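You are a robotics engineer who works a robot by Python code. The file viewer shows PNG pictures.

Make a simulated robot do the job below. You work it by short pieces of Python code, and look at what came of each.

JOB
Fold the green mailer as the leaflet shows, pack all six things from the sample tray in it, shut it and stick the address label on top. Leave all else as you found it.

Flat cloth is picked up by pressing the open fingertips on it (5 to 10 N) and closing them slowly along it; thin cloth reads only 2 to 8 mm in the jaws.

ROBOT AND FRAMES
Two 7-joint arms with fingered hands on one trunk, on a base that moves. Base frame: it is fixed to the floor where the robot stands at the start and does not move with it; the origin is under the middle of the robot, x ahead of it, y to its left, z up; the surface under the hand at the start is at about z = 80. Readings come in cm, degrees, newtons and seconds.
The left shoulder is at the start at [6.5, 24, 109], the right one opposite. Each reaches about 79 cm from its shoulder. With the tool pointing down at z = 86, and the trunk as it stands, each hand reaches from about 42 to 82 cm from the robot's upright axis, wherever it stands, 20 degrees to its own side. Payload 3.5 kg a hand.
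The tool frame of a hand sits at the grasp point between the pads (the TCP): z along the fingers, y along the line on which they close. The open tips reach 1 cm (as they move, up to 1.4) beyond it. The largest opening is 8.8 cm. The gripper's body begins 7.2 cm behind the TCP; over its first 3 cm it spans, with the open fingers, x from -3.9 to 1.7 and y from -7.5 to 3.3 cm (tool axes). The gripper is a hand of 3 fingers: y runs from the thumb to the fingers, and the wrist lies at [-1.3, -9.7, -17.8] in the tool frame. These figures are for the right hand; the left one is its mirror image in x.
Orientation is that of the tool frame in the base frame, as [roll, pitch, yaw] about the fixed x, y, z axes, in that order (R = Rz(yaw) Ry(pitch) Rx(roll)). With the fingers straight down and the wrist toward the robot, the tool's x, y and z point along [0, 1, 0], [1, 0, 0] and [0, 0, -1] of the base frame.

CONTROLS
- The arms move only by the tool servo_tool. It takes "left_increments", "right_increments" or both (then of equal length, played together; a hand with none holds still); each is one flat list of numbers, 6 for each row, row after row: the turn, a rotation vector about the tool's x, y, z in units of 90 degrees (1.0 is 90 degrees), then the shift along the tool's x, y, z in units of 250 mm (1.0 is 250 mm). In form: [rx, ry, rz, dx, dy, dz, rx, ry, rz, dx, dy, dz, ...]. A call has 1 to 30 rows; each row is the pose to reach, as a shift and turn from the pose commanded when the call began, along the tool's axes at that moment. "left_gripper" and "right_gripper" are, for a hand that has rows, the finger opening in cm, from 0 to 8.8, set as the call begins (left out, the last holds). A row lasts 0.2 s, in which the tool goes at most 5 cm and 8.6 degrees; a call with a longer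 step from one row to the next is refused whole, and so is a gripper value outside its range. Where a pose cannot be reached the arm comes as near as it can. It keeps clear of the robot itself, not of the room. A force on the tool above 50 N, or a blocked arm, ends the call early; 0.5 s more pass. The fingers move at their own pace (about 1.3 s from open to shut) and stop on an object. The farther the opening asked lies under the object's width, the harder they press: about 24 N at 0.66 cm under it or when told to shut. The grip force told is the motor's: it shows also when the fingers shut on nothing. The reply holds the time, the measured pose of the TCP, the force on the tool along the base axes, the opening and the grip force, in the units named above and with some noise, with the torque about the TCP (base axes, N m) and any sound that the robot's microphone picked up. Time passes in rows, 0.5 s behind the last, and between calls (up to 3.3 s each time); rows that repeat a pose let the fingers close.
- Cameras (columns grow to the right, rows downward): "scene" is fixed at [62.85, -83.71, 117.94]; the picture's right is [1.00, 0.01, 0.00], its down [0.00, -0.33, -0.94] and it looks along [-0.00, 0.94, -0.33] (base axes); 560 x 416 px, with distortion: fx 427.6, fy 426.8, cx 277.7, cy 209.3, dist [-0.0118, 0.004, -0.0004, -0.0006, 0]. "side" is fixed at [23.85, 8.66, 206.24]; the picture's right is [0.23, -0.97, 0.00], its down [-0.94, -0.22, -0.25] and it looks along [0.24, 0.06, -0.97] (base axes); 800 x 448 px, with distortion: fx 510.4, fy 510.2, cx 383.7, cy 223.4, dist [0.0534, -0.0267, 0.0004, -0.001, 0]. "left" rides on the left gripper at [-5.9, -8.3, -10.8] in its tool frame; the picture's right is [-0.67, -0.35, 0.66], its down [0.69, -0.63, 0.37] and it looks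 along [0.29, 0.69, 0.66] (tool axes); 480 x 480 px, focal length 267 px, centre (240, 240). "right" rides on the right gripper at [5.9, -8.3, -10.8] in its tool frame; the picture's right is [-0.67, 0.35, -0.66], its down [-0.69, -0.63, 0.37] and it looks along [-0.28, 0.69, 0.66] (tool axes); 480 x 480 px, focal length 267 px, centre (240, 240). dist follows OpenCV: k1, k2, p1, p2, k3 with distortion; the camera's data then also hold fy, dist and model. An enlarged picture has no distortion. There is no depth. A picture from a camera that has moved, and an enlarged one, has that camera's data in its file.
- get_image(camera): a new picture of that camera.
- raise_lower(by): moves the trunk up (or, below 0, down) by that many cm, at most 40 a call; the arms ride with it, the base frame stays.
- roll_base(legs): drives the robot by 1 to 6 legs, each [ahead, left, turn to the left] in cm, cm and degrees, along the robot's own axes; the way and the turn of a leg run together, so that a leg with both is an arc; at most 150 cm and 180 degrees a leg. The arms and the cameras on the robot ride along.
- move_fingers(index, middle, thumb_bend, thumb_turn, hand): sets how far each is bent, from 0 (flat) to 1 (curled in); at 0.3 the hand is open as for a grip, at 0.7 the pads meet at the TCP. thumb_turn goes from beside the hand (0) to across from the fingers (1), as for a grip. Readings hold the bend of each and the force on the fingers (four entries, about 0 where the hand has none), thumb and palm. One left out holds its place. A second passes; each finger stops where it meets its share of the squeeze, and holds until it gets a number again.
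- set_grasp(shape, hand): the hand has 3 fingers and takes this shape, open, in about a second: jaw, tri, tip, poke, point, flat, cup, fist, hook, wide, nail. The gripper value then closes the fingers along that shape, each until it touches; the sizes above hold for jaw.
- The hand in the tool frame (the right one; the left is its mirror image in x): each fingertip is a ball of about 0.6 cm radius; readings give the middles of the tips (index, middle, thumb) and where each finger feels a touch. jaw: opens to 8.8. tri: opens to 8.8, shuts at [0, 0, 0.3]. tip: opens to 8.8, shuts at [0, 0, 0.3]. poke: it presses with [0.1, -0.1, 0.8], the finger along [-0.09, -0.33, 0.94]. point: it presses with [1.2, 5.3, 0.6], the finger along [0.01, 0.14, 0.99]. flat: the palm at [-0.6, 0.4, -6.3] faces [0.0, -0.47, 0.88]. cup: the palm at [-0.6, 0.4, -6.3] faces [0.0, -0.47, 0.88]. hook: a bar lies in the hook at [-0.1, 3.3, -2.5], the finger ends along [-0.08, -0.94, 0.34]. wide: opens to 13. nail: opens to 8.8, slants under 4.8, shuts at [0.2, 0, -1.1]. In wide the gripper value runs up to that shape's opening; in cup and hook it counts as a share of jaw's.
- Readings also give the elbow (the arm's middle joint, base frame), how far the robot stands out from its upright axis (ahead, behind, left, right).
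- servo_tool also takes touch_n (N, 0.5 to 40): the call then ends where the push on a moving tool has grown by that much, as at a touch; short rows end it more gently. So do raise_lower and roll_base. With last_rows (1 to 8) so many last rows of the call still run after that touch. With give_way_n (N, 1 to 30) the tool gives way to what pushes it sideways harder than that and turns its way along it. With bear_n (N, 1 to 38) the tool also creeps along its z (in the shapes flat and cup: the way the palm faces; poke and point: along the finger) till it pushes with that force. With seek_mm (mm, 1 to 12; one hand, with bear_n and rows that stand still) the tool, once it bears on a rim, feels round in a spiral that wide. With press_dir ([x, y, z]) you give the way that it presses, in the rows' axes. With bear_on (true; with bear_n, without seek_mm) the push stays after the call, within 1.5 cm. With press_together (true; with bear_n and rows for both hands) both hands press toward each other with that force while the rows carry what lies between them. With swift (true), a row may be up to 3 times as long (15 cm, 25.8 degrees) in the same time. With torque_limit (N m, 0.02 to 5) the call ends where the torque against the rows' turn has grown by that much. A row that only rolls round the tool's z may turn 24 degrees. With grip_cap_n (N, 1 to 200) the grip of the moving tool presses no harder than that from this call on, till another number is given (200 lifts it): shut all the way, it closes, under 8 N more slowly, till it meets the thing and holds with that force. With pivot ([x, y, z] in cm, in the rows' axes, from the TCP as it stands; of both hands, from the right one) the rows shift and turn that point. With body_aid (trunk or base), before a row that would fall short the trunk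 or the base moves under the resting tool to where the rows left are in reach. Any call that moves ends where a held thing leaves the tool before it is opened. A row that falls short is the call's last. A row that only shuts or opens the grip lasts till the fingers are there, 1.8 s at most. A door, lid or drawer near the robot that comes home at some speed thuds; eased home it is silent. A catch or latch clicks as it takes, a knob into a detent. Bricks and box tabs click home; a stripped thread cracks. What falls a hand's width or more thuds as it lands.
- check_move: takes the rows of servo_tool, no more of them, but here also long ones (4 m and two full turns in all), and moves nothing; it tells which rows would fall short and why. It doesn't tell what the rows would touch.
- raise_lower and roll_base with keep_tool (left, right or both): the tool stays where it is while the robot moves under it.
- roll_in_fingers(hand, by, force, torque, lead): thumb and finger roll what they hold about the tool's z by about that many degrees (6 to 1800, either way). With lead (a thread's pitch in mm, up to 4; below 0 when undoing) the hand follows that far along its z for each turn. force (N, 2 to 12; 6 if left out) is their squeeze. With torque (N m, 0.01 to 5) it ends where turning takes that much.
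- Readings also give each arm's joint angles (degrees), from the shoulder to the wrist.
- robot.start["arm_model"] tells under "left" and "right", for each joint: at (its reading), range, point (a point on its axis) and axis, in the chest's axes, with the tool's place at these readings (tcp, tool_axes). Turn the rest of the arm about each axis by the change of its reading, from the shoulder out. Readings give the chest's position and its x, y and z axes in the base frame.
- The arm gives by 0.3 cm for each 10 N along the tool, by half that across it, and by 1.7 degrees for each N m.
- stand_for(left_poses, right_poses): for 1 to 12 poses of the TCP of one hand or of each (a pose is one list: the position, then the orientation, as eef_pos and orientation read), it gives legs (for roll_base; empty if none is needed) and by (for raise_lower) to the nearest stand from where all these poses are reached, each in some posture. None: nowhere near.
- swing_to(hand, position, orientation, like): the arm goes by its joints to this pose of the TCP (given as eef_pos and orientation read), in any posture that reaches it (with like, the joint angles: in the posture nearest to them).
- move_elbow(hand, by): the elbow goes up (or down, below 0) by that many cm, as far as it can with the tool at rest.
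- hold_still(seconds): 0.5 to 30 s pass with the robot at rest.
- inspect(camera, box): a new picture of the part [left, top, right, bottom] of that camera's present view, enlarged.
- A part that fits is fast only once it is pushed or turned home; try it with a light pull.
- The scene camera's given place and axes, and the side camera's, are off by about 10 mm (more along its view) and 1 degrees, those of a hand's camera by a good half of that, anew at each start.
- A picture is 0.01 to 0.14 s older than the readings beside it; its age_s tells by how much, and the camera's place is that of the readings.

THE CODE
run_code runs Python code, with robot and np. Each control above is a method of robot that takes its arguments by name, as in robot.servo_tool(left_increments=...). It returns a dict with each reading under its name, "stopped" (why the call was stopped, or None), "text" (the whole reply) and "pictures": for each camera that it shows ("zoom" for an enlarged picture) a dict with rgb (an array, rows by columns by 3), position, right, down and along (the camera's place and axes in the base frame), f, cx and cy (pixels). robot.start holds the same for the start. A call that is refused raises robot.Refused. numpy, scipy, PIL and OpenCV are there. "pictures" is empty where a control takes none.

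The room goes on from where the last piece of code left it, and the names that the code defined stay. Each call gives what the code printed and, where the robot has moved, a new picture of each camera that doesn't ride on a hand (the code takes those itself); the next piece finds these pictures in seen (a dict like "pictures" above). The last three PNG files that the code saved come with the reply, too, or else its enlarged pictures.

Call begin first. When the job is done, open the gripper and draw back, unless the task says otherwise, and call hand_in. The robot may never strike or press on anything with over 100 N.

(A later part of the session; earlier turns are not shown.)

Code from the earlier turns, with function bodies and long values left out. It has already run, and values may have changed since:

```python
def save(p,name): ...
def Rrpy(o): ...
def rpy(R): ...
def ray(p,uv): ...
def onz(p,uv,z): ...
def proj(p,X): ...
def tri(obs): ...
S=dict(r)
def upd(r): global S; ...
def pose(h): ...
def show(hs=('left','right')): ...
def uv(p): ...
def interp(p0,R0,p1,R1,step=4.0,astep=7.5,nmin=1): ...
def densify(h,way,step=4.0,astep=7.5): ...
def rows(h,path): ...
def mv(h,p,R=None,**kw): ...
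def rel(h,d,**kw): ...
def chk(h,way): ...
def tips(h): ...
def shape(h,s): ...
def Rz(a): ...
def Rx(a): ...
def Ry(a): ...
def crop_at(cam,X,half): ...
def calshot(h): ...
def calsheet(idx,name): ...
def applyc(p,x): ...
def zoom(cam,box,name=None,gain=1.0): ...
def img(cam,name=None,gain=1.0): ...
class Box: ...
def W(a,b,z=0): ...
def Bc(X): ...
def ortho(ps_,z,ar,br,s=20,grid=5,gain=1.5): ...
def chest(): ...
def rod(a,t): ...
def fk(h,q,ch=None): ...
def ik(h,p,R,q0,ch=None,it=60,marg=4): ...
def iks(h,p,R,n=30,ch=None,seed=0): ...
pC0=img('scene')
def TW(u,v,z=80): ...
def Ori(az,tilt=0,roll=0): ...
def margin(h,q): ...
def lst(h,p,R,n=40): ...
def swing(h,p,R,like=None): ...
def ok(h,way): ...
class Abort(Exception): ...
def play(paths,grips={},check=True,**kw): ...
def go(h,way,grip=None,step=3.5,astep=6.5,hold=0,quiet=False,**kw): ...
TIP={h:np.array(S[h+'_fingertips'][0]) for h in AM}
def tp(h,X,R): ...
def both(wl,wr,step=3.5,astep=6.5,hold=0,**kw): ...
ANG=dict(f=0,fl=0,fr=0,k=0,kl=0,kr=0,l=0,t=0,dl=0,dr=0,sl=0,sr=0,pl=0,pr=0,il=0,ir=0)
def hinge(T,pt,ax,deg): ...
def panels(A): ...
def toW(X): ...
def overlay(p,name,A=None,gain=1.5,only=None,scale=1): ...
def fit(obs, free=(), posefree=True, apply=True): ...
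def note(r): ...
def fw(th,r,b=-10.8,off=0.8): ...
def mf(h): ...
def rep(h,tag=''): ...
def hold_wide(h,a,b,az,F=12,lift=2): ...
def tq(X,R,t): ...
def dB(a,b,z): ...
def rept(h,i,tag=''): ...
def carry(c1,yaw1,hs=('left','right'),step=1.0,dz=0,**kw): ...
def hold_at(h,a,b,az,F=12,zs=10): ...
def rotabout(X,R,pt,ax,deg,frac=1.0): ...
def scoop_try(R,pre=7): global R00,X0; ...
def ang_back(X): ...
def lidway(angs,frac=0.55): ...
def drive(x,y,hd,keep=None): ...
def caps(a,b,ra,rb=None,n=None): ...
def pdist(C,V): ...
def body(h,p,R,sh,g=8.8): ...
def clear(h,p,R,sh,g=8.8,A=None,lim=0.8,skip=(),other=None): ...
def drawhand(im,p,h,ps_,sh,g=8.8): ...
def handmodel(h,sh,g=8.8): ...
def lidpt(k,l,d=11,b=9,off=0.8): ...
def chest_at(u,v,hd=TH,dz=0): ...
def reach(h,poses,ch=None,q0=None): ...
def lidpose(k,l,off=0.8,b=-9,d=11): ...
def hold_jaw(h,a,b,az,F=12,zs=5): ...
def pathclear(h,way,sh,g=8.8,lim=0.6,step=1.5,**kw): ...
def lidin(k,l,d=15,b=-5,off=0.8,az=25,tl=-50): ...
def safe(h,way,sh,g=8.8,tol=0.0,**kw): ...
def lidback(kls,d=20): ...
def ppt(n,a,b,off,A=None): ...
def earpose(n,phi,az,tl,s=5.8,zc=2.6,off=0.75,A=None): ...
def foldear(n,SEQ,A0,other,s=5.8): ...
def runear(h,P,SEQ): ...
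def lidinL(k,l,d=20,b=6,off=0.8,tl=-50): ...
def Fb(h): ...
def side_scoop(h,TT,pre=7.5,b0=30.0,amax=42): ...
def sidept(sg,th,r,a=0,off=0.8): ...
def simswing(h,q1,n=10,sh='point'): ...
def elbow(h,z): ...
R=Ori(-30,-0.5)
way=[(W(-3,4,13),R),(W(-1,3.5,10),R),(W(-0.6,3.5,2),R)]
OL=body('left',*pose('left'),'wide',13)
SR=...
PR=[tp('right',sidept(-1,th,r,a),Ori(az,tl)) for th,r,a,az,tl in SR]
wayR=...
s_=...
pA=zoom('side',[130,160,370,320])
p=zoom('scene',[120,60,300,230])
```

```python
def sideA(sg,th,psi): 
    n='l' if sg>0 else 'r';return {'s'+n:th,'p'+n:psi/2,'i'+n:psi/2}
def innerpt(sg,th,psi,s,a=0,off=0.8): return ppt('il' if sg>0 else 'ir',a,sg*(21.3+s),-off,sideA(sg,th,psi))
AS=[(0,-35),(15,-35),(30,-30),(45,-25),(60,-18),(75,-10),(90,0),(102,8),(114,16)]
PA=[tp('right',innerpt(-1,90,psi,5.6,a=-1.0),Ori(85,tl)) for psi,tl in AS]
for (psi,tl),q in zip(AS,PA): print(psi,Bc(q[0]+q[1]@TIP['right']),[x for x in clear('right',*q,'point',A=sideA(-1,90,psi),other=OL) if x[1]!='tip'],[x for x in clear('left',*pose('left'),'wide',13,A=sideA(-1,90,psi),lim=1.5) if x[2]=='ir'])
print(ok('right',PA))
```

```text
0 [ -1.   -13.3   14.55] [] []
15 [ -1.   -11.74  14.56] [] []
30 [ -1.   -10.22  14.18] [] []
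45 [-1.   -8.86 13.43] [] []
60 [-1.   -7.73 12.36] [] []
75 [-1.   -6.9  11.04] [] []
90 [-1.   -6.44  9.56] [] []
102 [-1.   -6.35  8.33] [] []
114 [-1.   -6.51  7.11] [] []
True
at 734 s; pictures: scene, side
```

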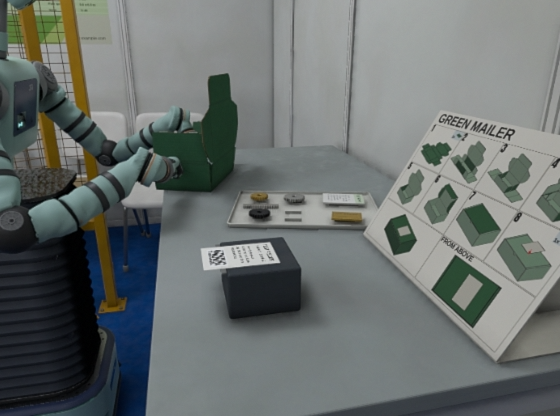

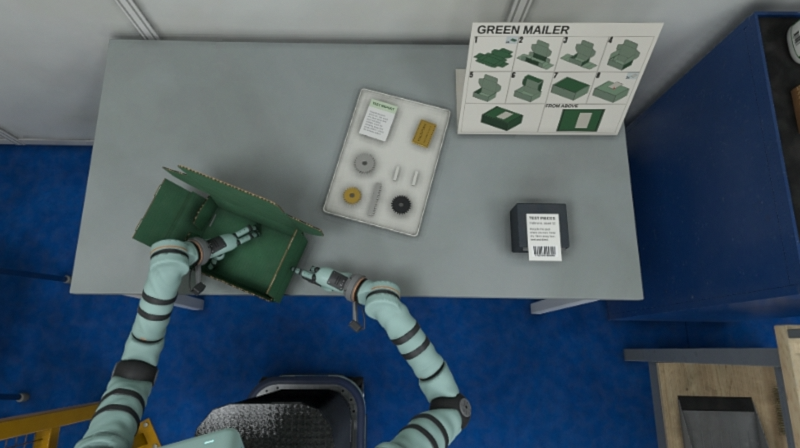

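```python
go('right',[tp('right',W(-1,-14.5,7.5),Ori(85,-35)),tp('right',W(-1,-15.2,14.3),Ori(85,-35))],step=1.2)
for (psi,tl),q in zip(AS,PA):
    go('right',[q],step=0.7,hold=2);rept('right',0,psi)
    if np.linalg.norm(mf('right'))>7: break
    if psi==75:
        p=zoom('scene',[130,110,260,210]);overlay(p,'c.png',A={**ANG,**sideA(-1,90,psi)})
A={**ANG,**sideA(-1,90,psi)}
pA=zoom('side',[160,190,340,310]);overlay(pA,'b.png',A=A)
p=zoom('scene',[130,110,260,210]);overlay(p,'a.png',A=A);show()
```

```text
0 tip [ -0.9  -13.45  14.46] F [ 0.05 -0.7  -0.08] ff [0.7, 0.1, 0.1, 0.1, 0.0, 0.0] touch [[0.88, 5.86, 0.44], None, None]
15 tip [ -1.16 -11.8   14.56] F [ 0.32 -1.18 -0.09] ff [1.1, 0.0, 0.1, 0.0, 0.1, 0.0] touch [[1.51, 5.75, 0.4], None, None]
30 tip [ -1.02 -10.17  14.35] F [-0.52 -1.32  0.25] ff [1.6, 0.1, 0.0, 0.0, 0.0, 0.0] touch [[1.54, 5.87, 0.21], None, None]
45 tip [-1.04 -8.88 13.45] F [-0.43 -1.41  1.86] ff [2.3, 0.0, 0.1, 0.1, 0.0, 0.1] touch [[1.59, 5.79, 0.41], None, None]
60 tip [-0.89 -7.79 12.27] F [ 0.43 -1.32  1.93] ff [1.9, 0.0, 0.0, 0.0, 0.0, 0.0] touch [[1.37, 5.71, 0.43], None, None]
75 tip [-1.03 -6.99 11.2 ] F [-0.08 -0.7   1.84] ff [1.7, 0.1, 0.0, 0.1, 0.0, 0.0] touch [[1.39, 5.61, 0.32], None, None]
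90 tip [-1.11 -6.39  9.5 ] F [0.44 0.21 1.33] ff [1.9, 0.0, 0.0, 0.0, 0.0, 0.0] touch [[1.39, 5.43, 0.43], None, None]
102 tip [-0.96 -6.36  8.44] F [-0.02  0.22  1.79] ff [2.1, 0.0, 0.0, 0.1, 0.1, 0.0] touch [[1.25, 5.29, 0.51], None, None]
114 tip [-0.99 -6.48  7.12] F [-0.38  0.74  2.06] ff [2.0, 0.0, 0.0, 0.0, 0.0, 0.0] touch [[1.07, 5.15, 0.4], None, None]
left p [39.35, 50.41, 79.47] o [178.8, -0.1, 50.9] F [2.0, -1.2, 11.7] w 13.02 ff [0.0, 7.9, 0.0, 0.0, 5.4, 0.1] elb [6.61, 61.96, 85.38]
right p [37.09, 35.47, 88.54] o [-164.2, -0.3, 165.8] F [1.3, 1.2, 2.2] w 8.04 ff [2.0, 0.0, 0.0, 0.0, 0.0, 0.0] elb [30.7, 3.38, 102.43]
at 745 s; pictures: scene, side, c.png, b.png, a.png
```

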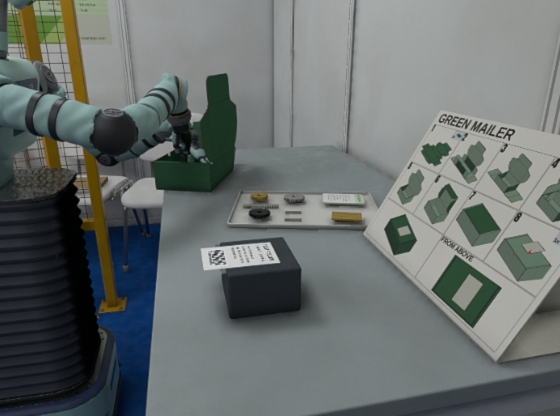

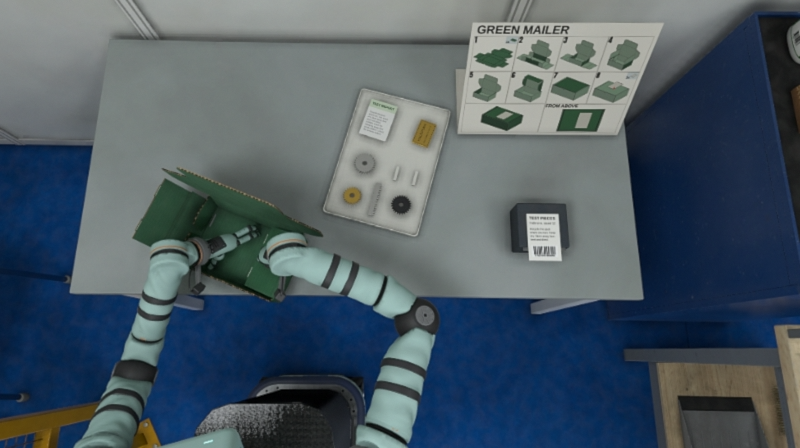

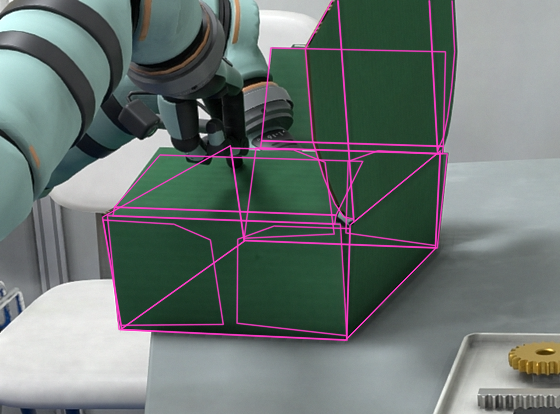

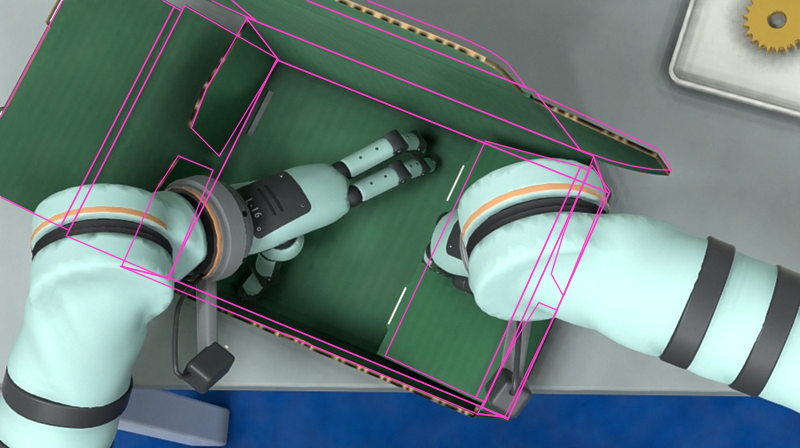

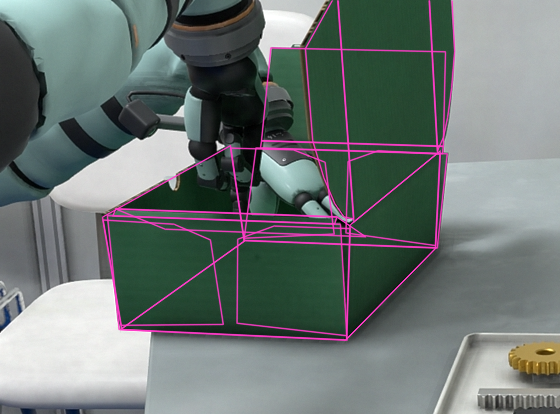

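```python
q=tp('right',innerpt(-1,90,128,5.9,a=-1.0),Ori(85,28))
print(clear('right',*q,'point',A=sideA(-1,90,128),other=OL))
go('right',[q],step=0.6,hold=3);rept('right',0)
go('right',[PA[-1],PA[-2],PA[-3],PA[-4],tp('right',W(-1,-10,16),Ori(85,-10))],step=1.0)
go('right',[tp('right',W(-1,-19,17),Ori(85,-10))])
A={**ANG,**sideA(-1,75,85)}
pA=zoom('side',[160,190,340,310]);overlay(pA,'b.png',A=A)
p=zoom('scene',[130,110,260,210]);overlay(p,'a.png',A=A);img('right','c.png',1.4)
```

```text
[(0.1, 'tip', 'ir')]
 tip [-1.08 -7.06  5.64] F [0.12 0.84 1.33] ff [1.9, 0.0, 0.1, 0.0, 0.0, 0.0] touch [[1.16, 5.15, 0.41], None, None]
at 751 s; pictures: scene, side, b.png, a.png, c.png
```

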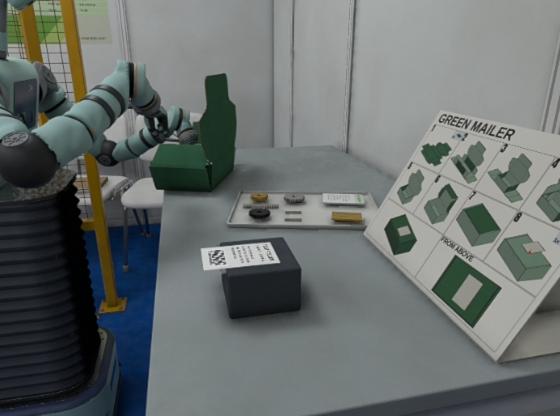

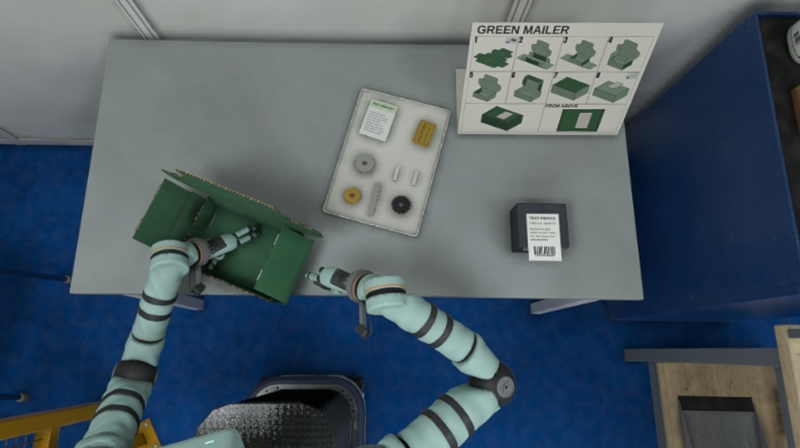

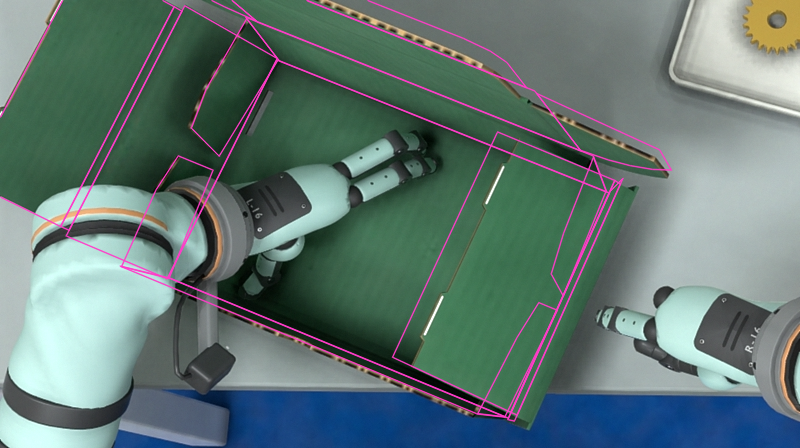

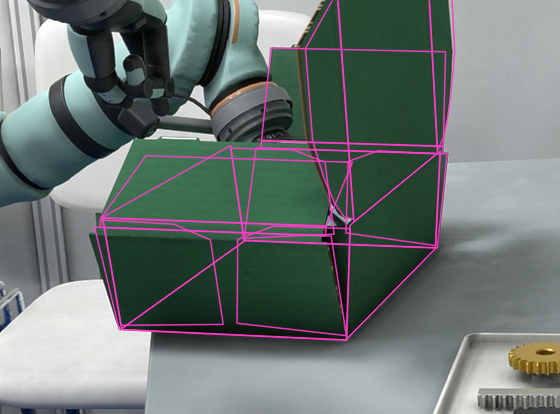

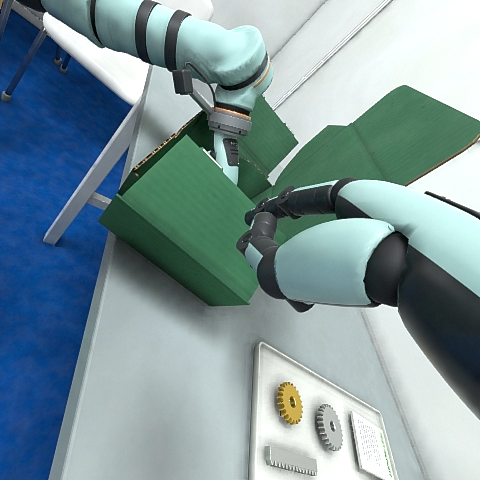

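```python
ANG.update(k=87,**sideA(-1,67,83))
shape('right','jaw')
def pinchpose(sg,th,psi,s,tl,dist,a=0.0,off=0.72):
    h='left' if sg>0 else 'right';R=Ori(-sg*90,tl)
    F=innerpt(sg,th,psi,s,a=a,off=off)
    return (F-R@np.array([0,dist/2,0.28]),R),dist-1.2
BS=[(67,83,4.6,-30,10,2.5),(67,83,4.6,-30,10,.72),(80,82,4.6,-30,10,.72),(90,85,4.6,-28,10,.72),(90,102,4.6,-22,8.2,.72),(90,120,4.6,-14,6.5,.72),(90,140,4.7,-6,5.1,.72),(90,160,4.8,0,3.7,.72),(90,174,4.9,0,2.7,.72)]
def planB(sg,other):
    h='left' if sg>0 else 'right';out=[]
    for th,psi,s,tl,dist,off in BS:
        q,g=pinchpose(sg,th,psi,s,tl,dist,off=off);out.append((q,g))
        print(th,psi,'g',round(g,1),'tcp',Bc(q[0]),'thumb',Bc(q[0]+q[1]@np.array([0,-dist/2,.2])),[x for x in clear(h,*q,'jaw',g,A=sideA(sg,th,psi),other=other,lim=0.3)])
    return out
PB=planB(-1,OL);print(ok('right',[q for q,g in PB]))
```

```text
67 83 g 8.8 tcp [  0.   -17.21  10.48] thumb [  0.   -21.44   7.8 ] []
67 83 g 8.8 tcp [  0.   -16.32   8.93] thumb [  0.   -20.55   6.26] [(-0.0, 'index', 'ir'), (-0.0, 'middle', 'ir')]
80 82 g 8.8 tcp [ -0.   -13.9    8.58] thumb [  0.   -18.13   5.91] [(-0.0, 'index', 'ir'), (-0.0, 'middle', 'ir')]
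90 85 g 8.8 tcp [  0.   -12.09   7.8 ] thumb [  0.   -16.41   5.27] [(-0.0, 'index', 'ir'), (-0.0, 'middle', 'ir')]
90 102 g 7.0 tcp [  0.   -11.25   7.18] thumb [  0.   -14.98   5.46] [(-0.0, 'index', 'ir'), (-0.0, 'middle', 'ir')]
90 120 g 5.3 tcp [  0.   -10.81   6.43] thumb [ -0.   -13.92   5.45] [(-0.0, 'index', 'ir'), (-0.0, 'middle', 'ir')]
90 140 g 3.9 tcp [ -0.   -10.88   5.4 ] thumb [  0.   -13.4    4.93] [(-0.0, 'index', 'ir'), (-0.0, 'middle', 'ir'), (0.2, 'thumb', 'kr'), (0.2, 'thumb', 'sr'), (0.3, 'thumb', 'fr')]
90 160 g 2.5 tcp [  0.   -11.39   4.43] thumb [  0.   -13.24   4.23] [(-0.0, 'index', 'ir'), (-0.0, 'middle', 'ir'), (0.0, 'thumb', 'sr'), (0.1, 'thumb', 'kr'), (0.2, 'thumb', 'fr')]
90 174 g 1.5 tcp [  0.   -11.97   3.82] thumb [  0.   -13.32   3.62] [(-0.0, 'index', 'ir'), (-0.0, 'middle', 'ir'), (0.1, 'thumb', 'kr'), (0.1, 'thumb', 'sr'), (0.2, 'thumb', 'fr')]
True
at 752 s; pictures: scene, side
```

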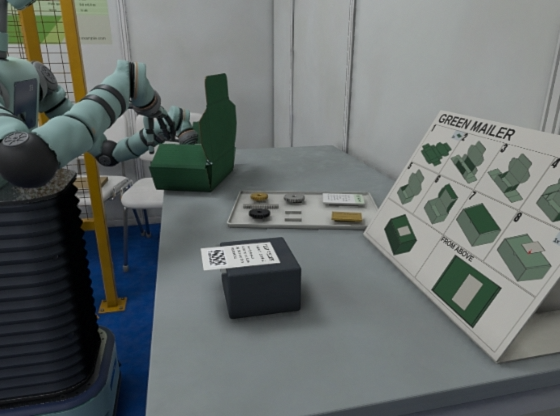

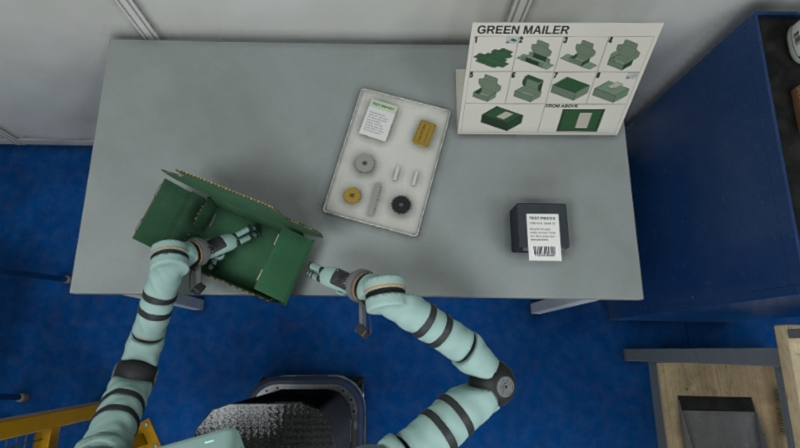

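```python
def runB(h,PB,i0=0,i1=None):
    for i,(q,g) in list(enumerate(PB))[i0:i1]:
        if i==0: go(h,[q],grip=8.8,step=2);continue
        go(h,[q],step=0.7)
        if g<8.7: go(h,[q],grip=float(g),hold=2,grip_cap_n=10)
        print(BS[i][:2],'w',S[h+'_grip_width'],'F',Fb(h),'ff',S[h+'_finger forces'],[Bc(x) for x in tips(h)[1:]])
        if np.linalg.norm(mf(h))>8: raise Abort('force')
runB('right',PB,0,8)
A={**ANG,**sideA(-1,90,160)}
pA=zoom('side',[160,190,340,310]);overlay(pA,'b.png',A=A)
p=zoom('scene',[130,110,260,210]);overlay(p,'a.png',A=A);img('left','c.png',1.6)
```

```text
(67, 83) w 8.26 F [0.38 0.16 0.7 ] ff [0.0, 0.5, 0.1, 0.0, 0.0, 0.0] [array([  0.79, -11.95,  11.14]), array([ -0.19, -20.63,   6.24])]
(80, 82) w 8.26 F [ 0.84 -0.17 -0.7 ] ff [0.0, 0.2, 0.0, 0.0, 0.0, 0.1] [array([ 0.91, -9.33, 10.71]), array([  0.01, -18.07,   5.87])]
(90, 85) w 8.26 F [ 0.41 -0.64  0.3 ] ff [0.1, 0.5, 0.0, 0.0, 0.0, 0.0] [array([ 0.92, -7.71,  9.81]), array([ -0.05, -16.59,   5.26])]
(90, 102) w 6.87 F [0.11 0.33 1.03] ff [0.7, 0.0, 0.1, 0.0, 0.0, 0.1] [array([ 0.88, -7.4 ,  8.3 ]), array([  0.05, -14.38,   5.63])]
(90, 120) w 5.4 F [-0.08  1.11  1.67] ff [0.9, 1.3, 0.0, 0.0, 0.7, 0.0] [array([ 0.86, -7.31,  6.93]), array([ -0.05, -13.57,   5.45])]
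STOPPED stopped in row 2 (right hand): the held thing left the tool; the commanded pose is now the measured one
(90, 140) w 4.23 F [-0.08  0.84  1.25] ff [2.0, 0.4, 0.0, 0.0, 2.1, 0.0] [array([ 0.9 , -8.09,  5.36]), array([ -0.13, -13.43,   4.85])]
(90, 160) w 2.85 F [ 0.91 -0.03  1.23] ff [2.5, 0.5, 0.1, 0.0, 5.5, 0.0] [array([ 0.85, -9.41,  3.96]), array([ -0.02, -13.12,   4.1 ])]
at 767 s; pictures: scene, side, b.png, a.png, c.png
```

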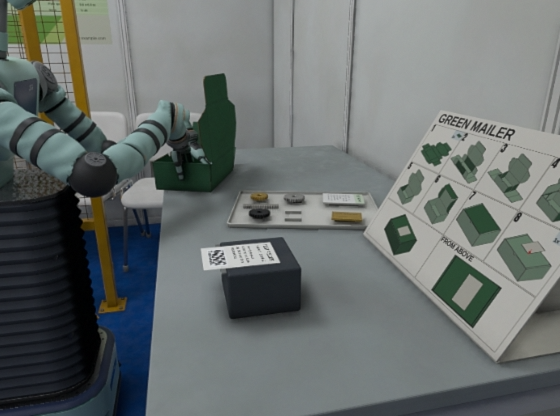

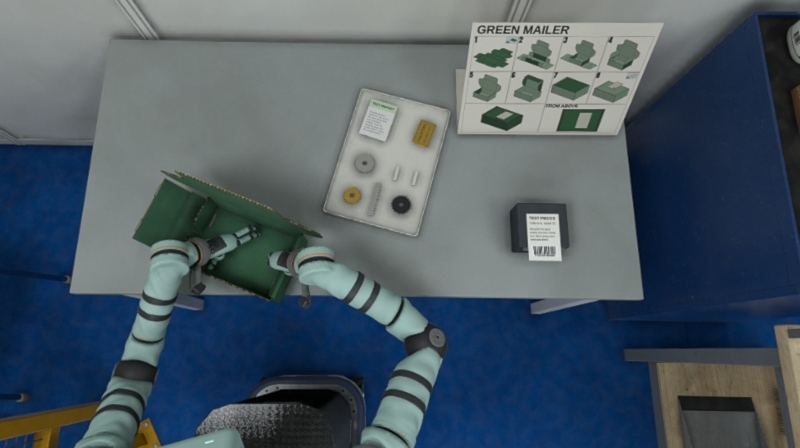

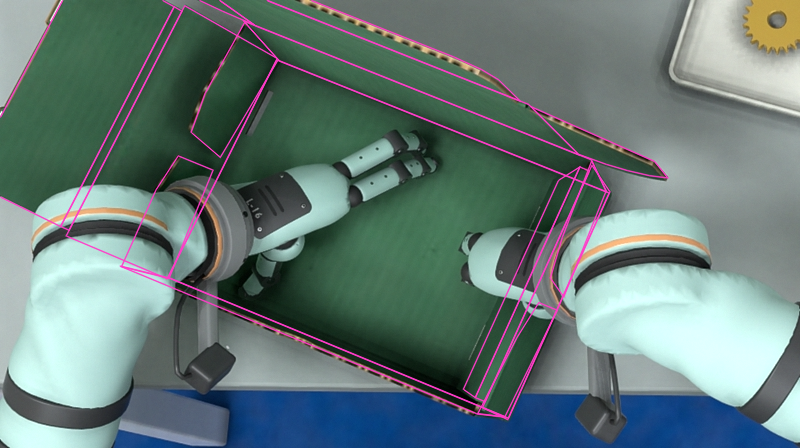

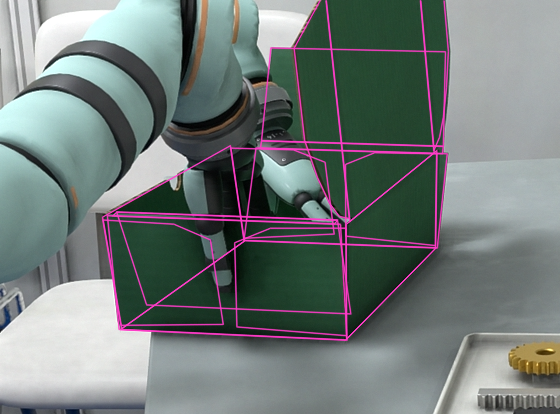

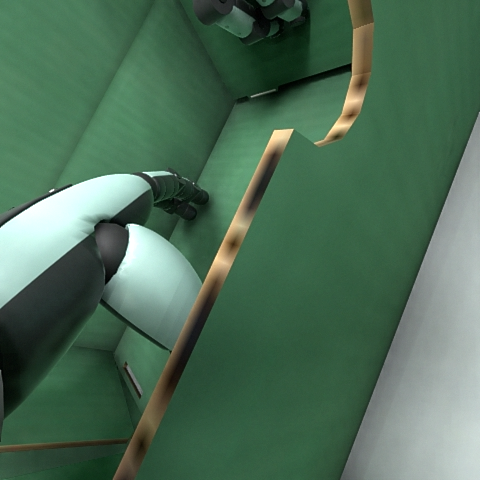

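```python
R=Ori(90,0)
def st(h): print('w',S[h+'_grip_width'],'F',Fb(h),'ff',S[h+'_finger forces'],[Bc(x) for x in tips(h)[1:]])
go('right',[(W(0,-11.8,3.9),R)],step=0.4,grip_cap_n=12);st('right')
go('right',[(W(0,-11.8,3.9),R)],grip=1.8,hold=3);st('right')
go('right',[(W(0,-12.15,3.7),R)],step=0.3);st('right')
go('right',[(W(0,-12.15,3.7),R)],grip=0.9,hold=3);st('right')
img('left','c.png',1.6)
p=zoom('left',[190,0,370,180],'a.png',2.0)
```

```text
w 2.44 F [ 0.92 -0.66  1.2 ] ff [3.3, 0.7, 0.0, 0.0, 3.9, 0.0] [array([ 0.83, -9.94,  3.84]), array([ -0.17, -13.21,   3.89])]
w 2.11 F [-1.04 -0.14  3.15] ff [7.3, 3.0, 0.1, 0.0, 10.2, 0.0] [array([  0.9 , -10.11,   3.79]), array([ -0.14, -13.19,   3.86])]
w 2.12 F [-2.1   4.93 10.5 ] ff [10.4, 5.0, 0.1, 0.0, 8.4, 0.1] [array([  1.01, -10.  ,   3.72]), array([ -0.07, -13.29,   3.75])]
w 2.22 F [-2.52  7.31 13.68] ff [11.8, 6.4, 0.0, 0.0, 8.4, 0.1] [array([  1.05, -10.06,   3.65]), array([ -0.03, -13.17,   3.66])]
at 770 s; pictures: scene, side, c.png, a.png
```

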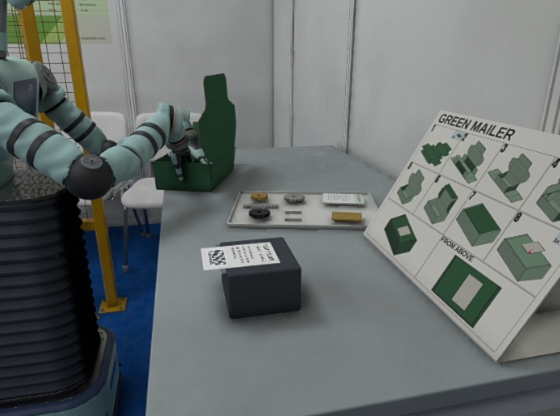

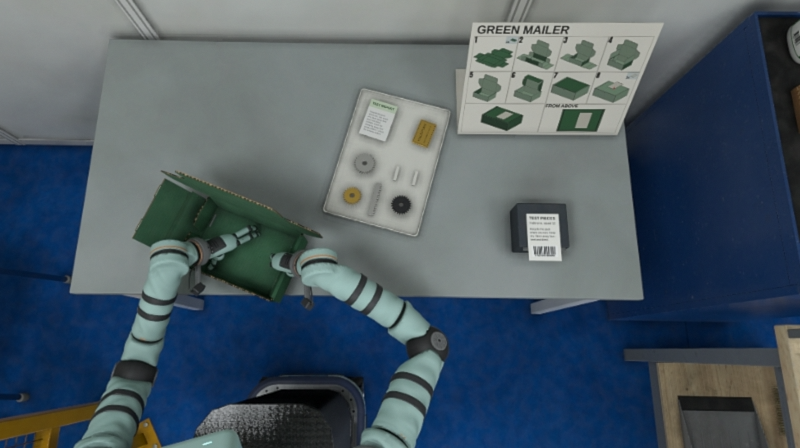

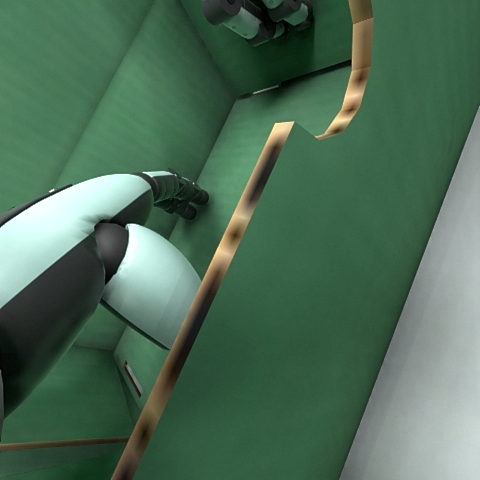

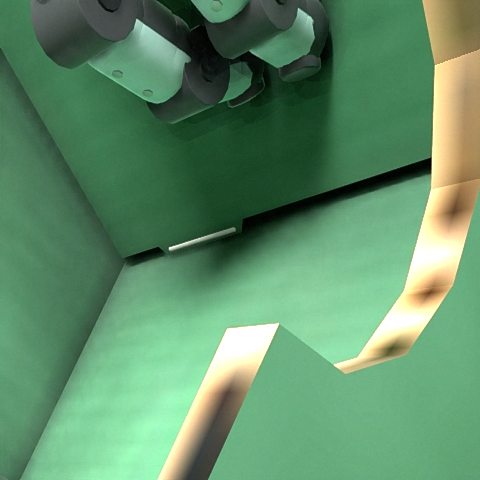

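```python
go('right',[(W(0,-11.6,4.1),R)],grip=2.8,step=0.3,hold=2,quiet=True);st('right')
go('right',[(W(0,-11.4,2.9),R)],step=0.4);st('right')
print(clear('right',*pose('right'),'jaw',2.5,A=sideA(-1,90,165),lim=0.6))
go('right',[(W(0,-11.65,3.0),R)],grip=0.8,hold=3,grip_cap_n=24);st('right')
go('right',[(pose('right')[0]+dB(0,-0.2,0.15),R)],hold=3);st('right')
p=zoom('left',[190,0,370,180],'a.png',2.0)
```

```text
w 2.84 F [-0.6   0.92  1.64] ff [0.8, 0.3, 0.0, 0.1, 0.1, 0.0] [array([ 1.13, -9.86,  3.22]), array([  0.15, -13.52,   3.37])]
w 2.9 F [ 0.81 -1.9   2.1 ] ff [0.6, 0.4, 0.0, 0.0, 3.1, 0.1] [array([ 0.96, -9.25,  2.71]), array([ -0.06, -13.2 ,   2.81])]
[(0.0, 'index', 'ir'), (0.0, 'middle', 'ir'), (0.0, 'thumb', 'fr'), (-0.0, 'thumb', 'sr'), (0.1, 'thumb', 'kr')]
w 2.1 F [-0.74 -3.54  0.37] ff [12.2, 3.7, 0.0, 0.1, 21.0, 0.1] [array([ 0.82, -9.96,  2.73]), array([ -0.04, -13.  ,   2.85])]
w 2.13 F [-0.68 -2.2  -2.46] ff [11.4, 3.8, 0.1, 0.0, 18.2, 0.1] [array([  0.94, -10.08,   2.68]), array([ -0.  , -13.02,   2.8 ])]
at 774 s; pictures: scene, side, a.png
```

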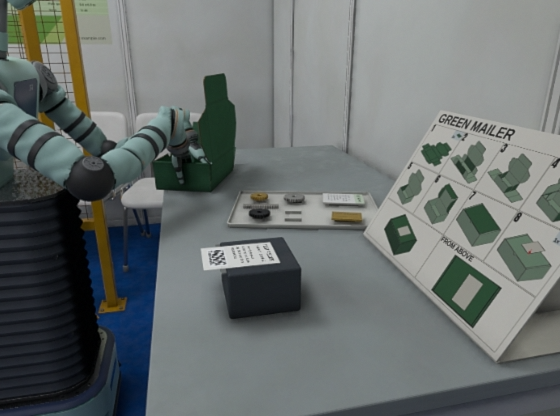

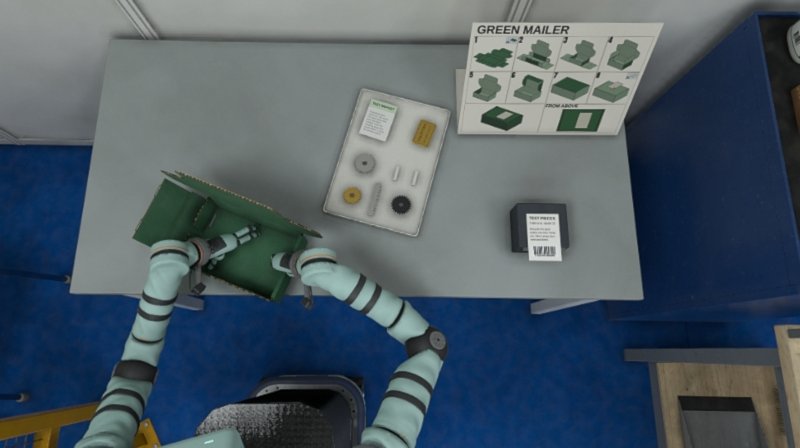

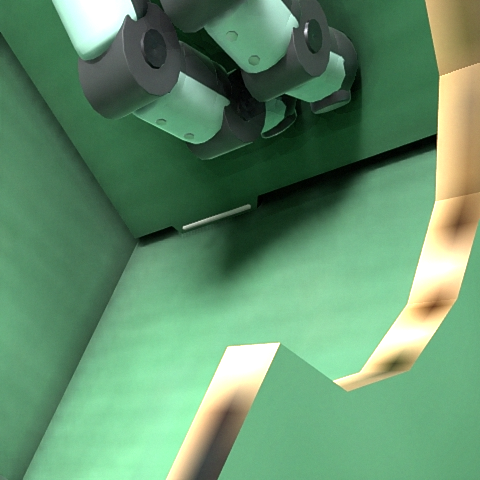

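```python
q=img('right','c.png',1.6)
u=proj(q,W(-8,-12.2,8))[0];print(u)
p=zoom('right',[max(0,u[0]-60),max(0,u[1]-60),u[0]+60,u[1]+60],'a.png',2.0)
u=proj(pC0,W(7.5,-12.2,7))[0]
p=zoom('scene',[u[0]-46,u[1]-34,u[0]+46,u[1]+34],'b.png',2.2)
```

```text
[168.17 107.17]
at 774 s; pictures: c.png, a.png, b.png
```

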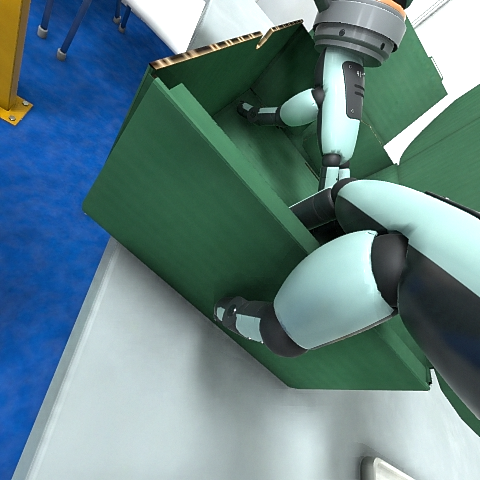

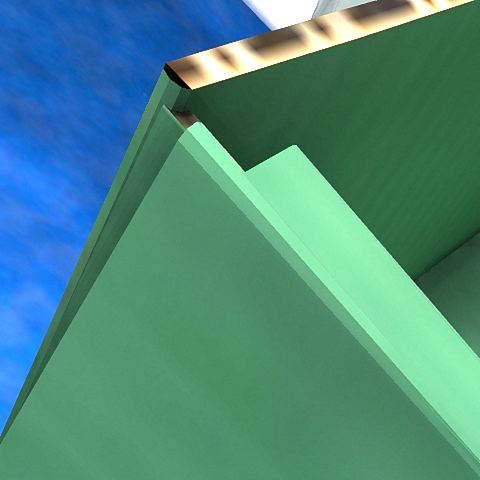

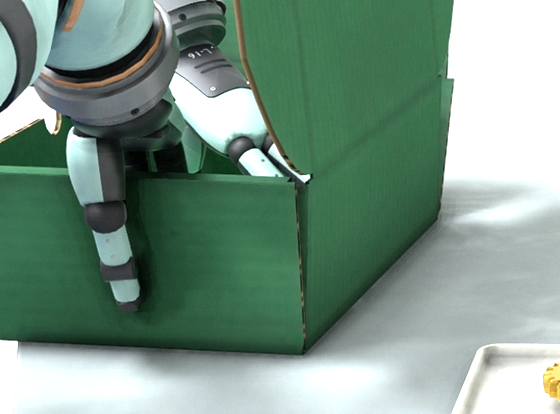

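```python
go('left',[pose('left')],hold=6,bear_n=25,bear_on=True,quiet=True)
go('right',[pose('right')],grip=0,hold=5,grip_cap_n=200,quiet=True);st('right');print(S['right_finger_force'])
for k in range(3):
    go('right',[(pose('right')[0]+dB(0,-0.2,0.05),R)],hold=3,quiet=True);st('right')
    if Fb('right')[1]>12 or S['right_grip_width']<1.3: break
p=zoom('left',[190,0,370,180],'a.png',2.0)
```

```text
w 1.57 F [-0.55 -4.49 -3.98] ff [10.1, 2.5, 0.0, 0.0, 19.3, 0.1] [array([  0.8 , -10.66,   2.88]), array([ -0.14, -12.9 ,   2.78])]
23.8
w 1.11 F [-0.09 -5.33 -5.42] ff [10.5, 2.5, 0.0, 0.0, 19.4, 0.0] [array([  1.01, -11.19,   2.74]), array([  0.05, -12.97,   2.78])]
at 779 s; pictures: scene, side, a.png
```

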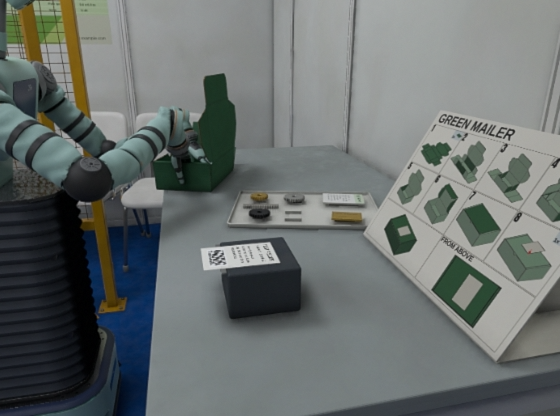

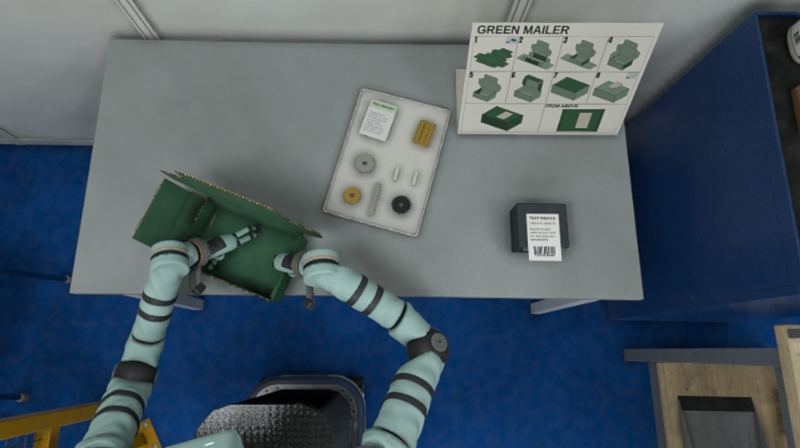

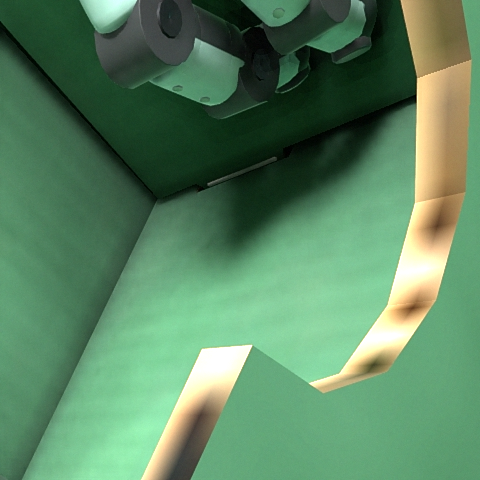

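```python
for d in ((0,-0.15,0),(0,-0.15,0),(0,-0.1,-0.15),(0,0,-0.15)):
    r=go('right',[(pose('right')[0]+dB(*d),R)],hold=3,quiet=True);st('right')
p=zoom('left',[190,0,370,180],'a.png',2.0)
print(r['text'])
```

```text
w 1.02 F [ 0.2  -3.34 -4.98] ff [12.2, 3.9, 0.0, 0.1, 19.4, 0.0] [array([  1.04, -11.36,   2.82]), array([ -0.04, -13.11,   2.8 ])]
w 1.02 F [ 0.6  -2.26 -6.35] ff [12.4, 4.0, 0.0, 0.0, 18.7, 0.1] [array([  1.03, -11.41,   2.84]), array([ -0.04, -13.16,   2.82])]
w 1.04 F [-1.88 -0.86 -0.05] ff [14.4, 5.3, 0.1, 0.0, 19.4, 0.0] [array([  0.74, -11.33,   2.65]), array([ -0.01, -13.04,   2.76])]
w 1.04 F [-2.69 -0.33 -0.19] ff [14.7, 5.7, 0.0, 0.1, 19.6, 0.0] [array([  0.73, -11.34,   2.63]), array([ -0.02, -13.04,   2.74])]
time_s: 783.2
left_eef_pos: [39.35, 50.38, 79.52]
left_orientation: [178.7, -0.3, 51.4]
left_contact_force: [-1.0, 0.5, 25.1]
left_mean force: [-0.79, -0.2, 25.23]
left_still pressing with: 25
left_moment: [-0.01, -0.13, 0.19]
left_grip_width: 12.98
left_finger_force: 0.1
left_shape: wide
left_bend: [0.13, 0.15, 0.0, 1.0]
left_finger forces: [0.0, 13.0, 0.0, 0.0, 12.2, 0.1]
left_fingertips: [[-0.53, 6.91, -1.18], [0.87, 7.09, -1.2], [-0.12, -7.16, -1.31]]
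left_touch: [-, [0.83, 7.54, -0.63], [-0.07, -7.17, -0.88]]
left_joint angles: [41.4, 16.9, -9.0, 95.9, 71.9, -102.4, 9.0]
left_elbow: [6.46, 61.81, 85.44]
right_eef_pos: [37.25, 34.68, 82.87]
right_orientation: [179.9, 0.0, 171.0]
right_contact_force: [-2.8, 0.7, 0.6]
right_mean force: [-2.71, 0.1, -0.19]
right_moment: [0.06, 0.03, 0.03]
right_grip_width: 1.04
right_finger_force: 23.6
right_shape: jaw
right_bend: [0.68, 0.67, 0.67, 1.0]
right_finger forces: [14.7, 5.7, 0.0, 0.1, 19.6, 0.0]
right_fingertips: [[0.26, 1.01, 0.18], [-0.84, 1.09, 0.24], [-0.08, -0.61, 0.13]]
right_touch: [[0.08, 0.75, 0.19], [-0.79, 0.69, 0.15], [-0.09, -0.23, 0.06]]
right_joint angles: [56.8, 37.3, -40.6, 102.7, 89.0, -83.6, 15.1]
right_elbow: [25.97, -0.76, 93.78]
right joints allow a turn about the tool's z of: [90.0, -130.0]
trunk travel left (down, up): [-17.7, 27.8]
robot x, y, heading: [-12.66, 27.43, 12.5]
stands out: [61.9, 26.0, 35.8, 43.4]
chest position: [-9.49, 28.39, 109.68]
chest axes: [[0.9554, 0.2146, -0.2026], [-0.2191, 0.9757, 0.0005], [0.1978, 0.0439, 0.9793]]
at 783 s; pictures: scene, side, a.png
```

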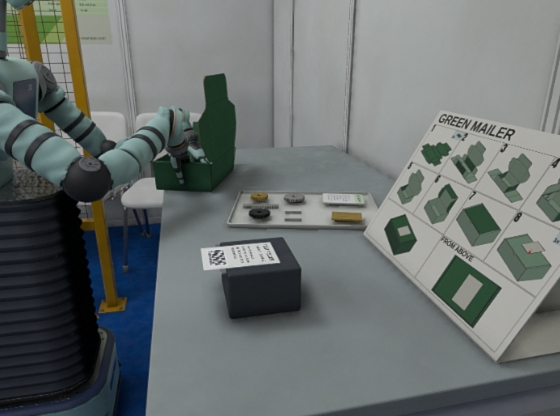

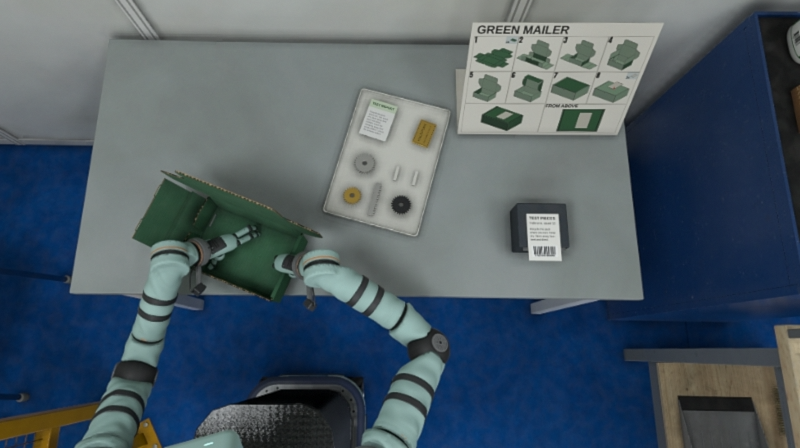

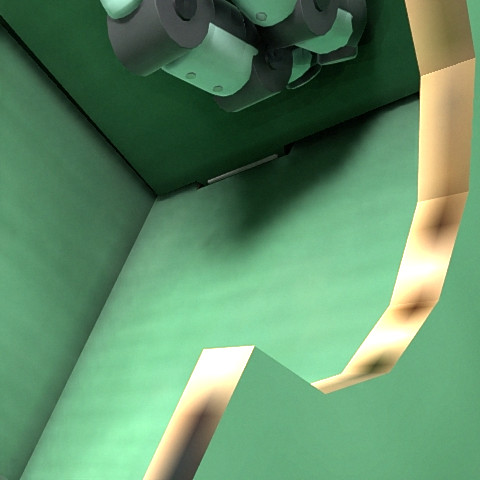

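```python
for d in ((0,0,-0.2),(0,0,-0.2),(0,0,-0.2)):
    r=go('right',[(pose('right')[0]+dB(*d),R)],hold=3,quiet=True);st('right')
    if Fb('right')[2]>14: break
p=zoom('left',[230,20,330,120],'a.png',2.4)
```

```text
w 1.02 F [-2.83 -0.44  3.57] ff [14.7, 5.6, 0.0, 0.0, 19.7, 0.0] [array([  0.87, -11.29,   2.61]), array([  0.11, -12.99,   2.72])]
>> heard: click, click
w 1.02 F [-2.76 -1.03  6.65] ff [14.9, 5.8, 0.0, 0.1, 20.3, 0.0] [array([  0.86, -11.28,   2.58]), array([  0.1 , -12.98,   2.69])]
w 1.02 F [-2.39 -1.8  11.14] ff [15.4, 5.8, 0.0, 0.1, 21.8, 0.0] [array([  0.82, -11.21,   2.47]), array([  0.06, -12.91,   2.58])]
at 786 s; pictures: scene, side, a.png
```

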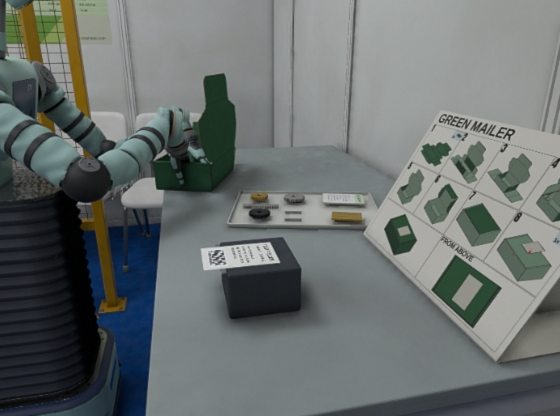

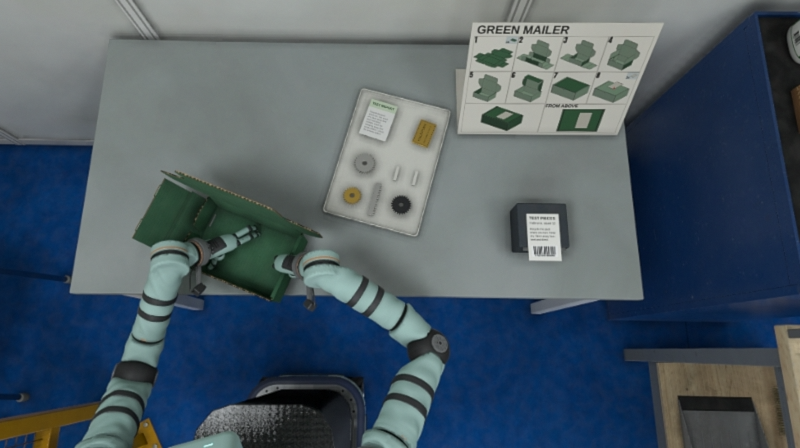

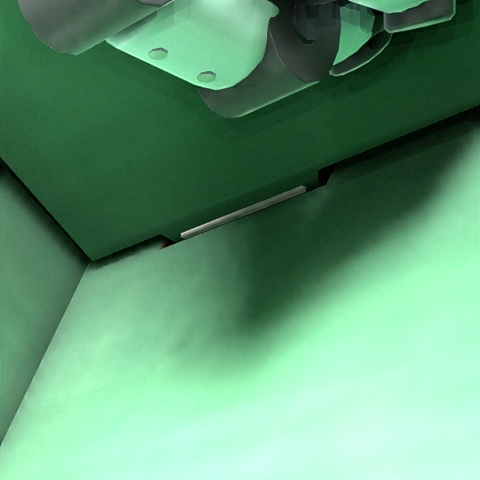

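```python
go('right',[pose('right')],grip=4,hold=4,quiet=True);st('right')
p=zoom('left',[230,20,330,120],'a.png',2.4)
go('right',[(W(0,-12.1,11),R)],step=2)
ANG.update(sr=90,pr=90,ir=90,kr=90,fr=90)
shape('right','point')
Rp=Ori(80,-12)
go('right',[tp('right',W(0,-11.9,10.2),Rp)],step=1.5)
go('right',[tp('right',W(0,-11.9,9.3),Rp)],step=0.5);rept('right',0)
dn=[float(x) for x in Rp.T@np.array([0,0,-1.])]
go('right',[pose('right')],hold=10,bear_n=14,press_dir=dn,quiet=True);rept('right',0)
p=zoom('left',[230,20,330,120],'b.png',2.4)
rel('right',[0,0,5],quiet=True)
p=zoom('left',[230,20,330,120],'c.png',2.4)
```

```text
>> heard: click, click
w 3.89 F [-0.59 -0.32 -0.21] ff [0.1, 0.0, 0.1, 0.1, 0.0, 0.0] [array([ 0.78, -9.86,  2.52]), array([ -0.27, -15.16,   2.58])]
OFF right 0.71 0.2
 tip [ -0.11 -12.29   9.03] F [0.46 0.28 0.4 ] ff [0.5, 0.0, 0.0, 0.0, 0.1, 0.0] touch [[1.09, 4.98, 0.71], None, None]
 tip [ -0.25 -11.27   7.84] F [0.34 1.78 6.22] ff [12.3, 0.0, 0.0, 0.0, 0.1, 0.0] touch [[1.13, 5.45, -0.92], None, None]
at 799 s; pictures: scene, side, a.png, b.png, c.png
```

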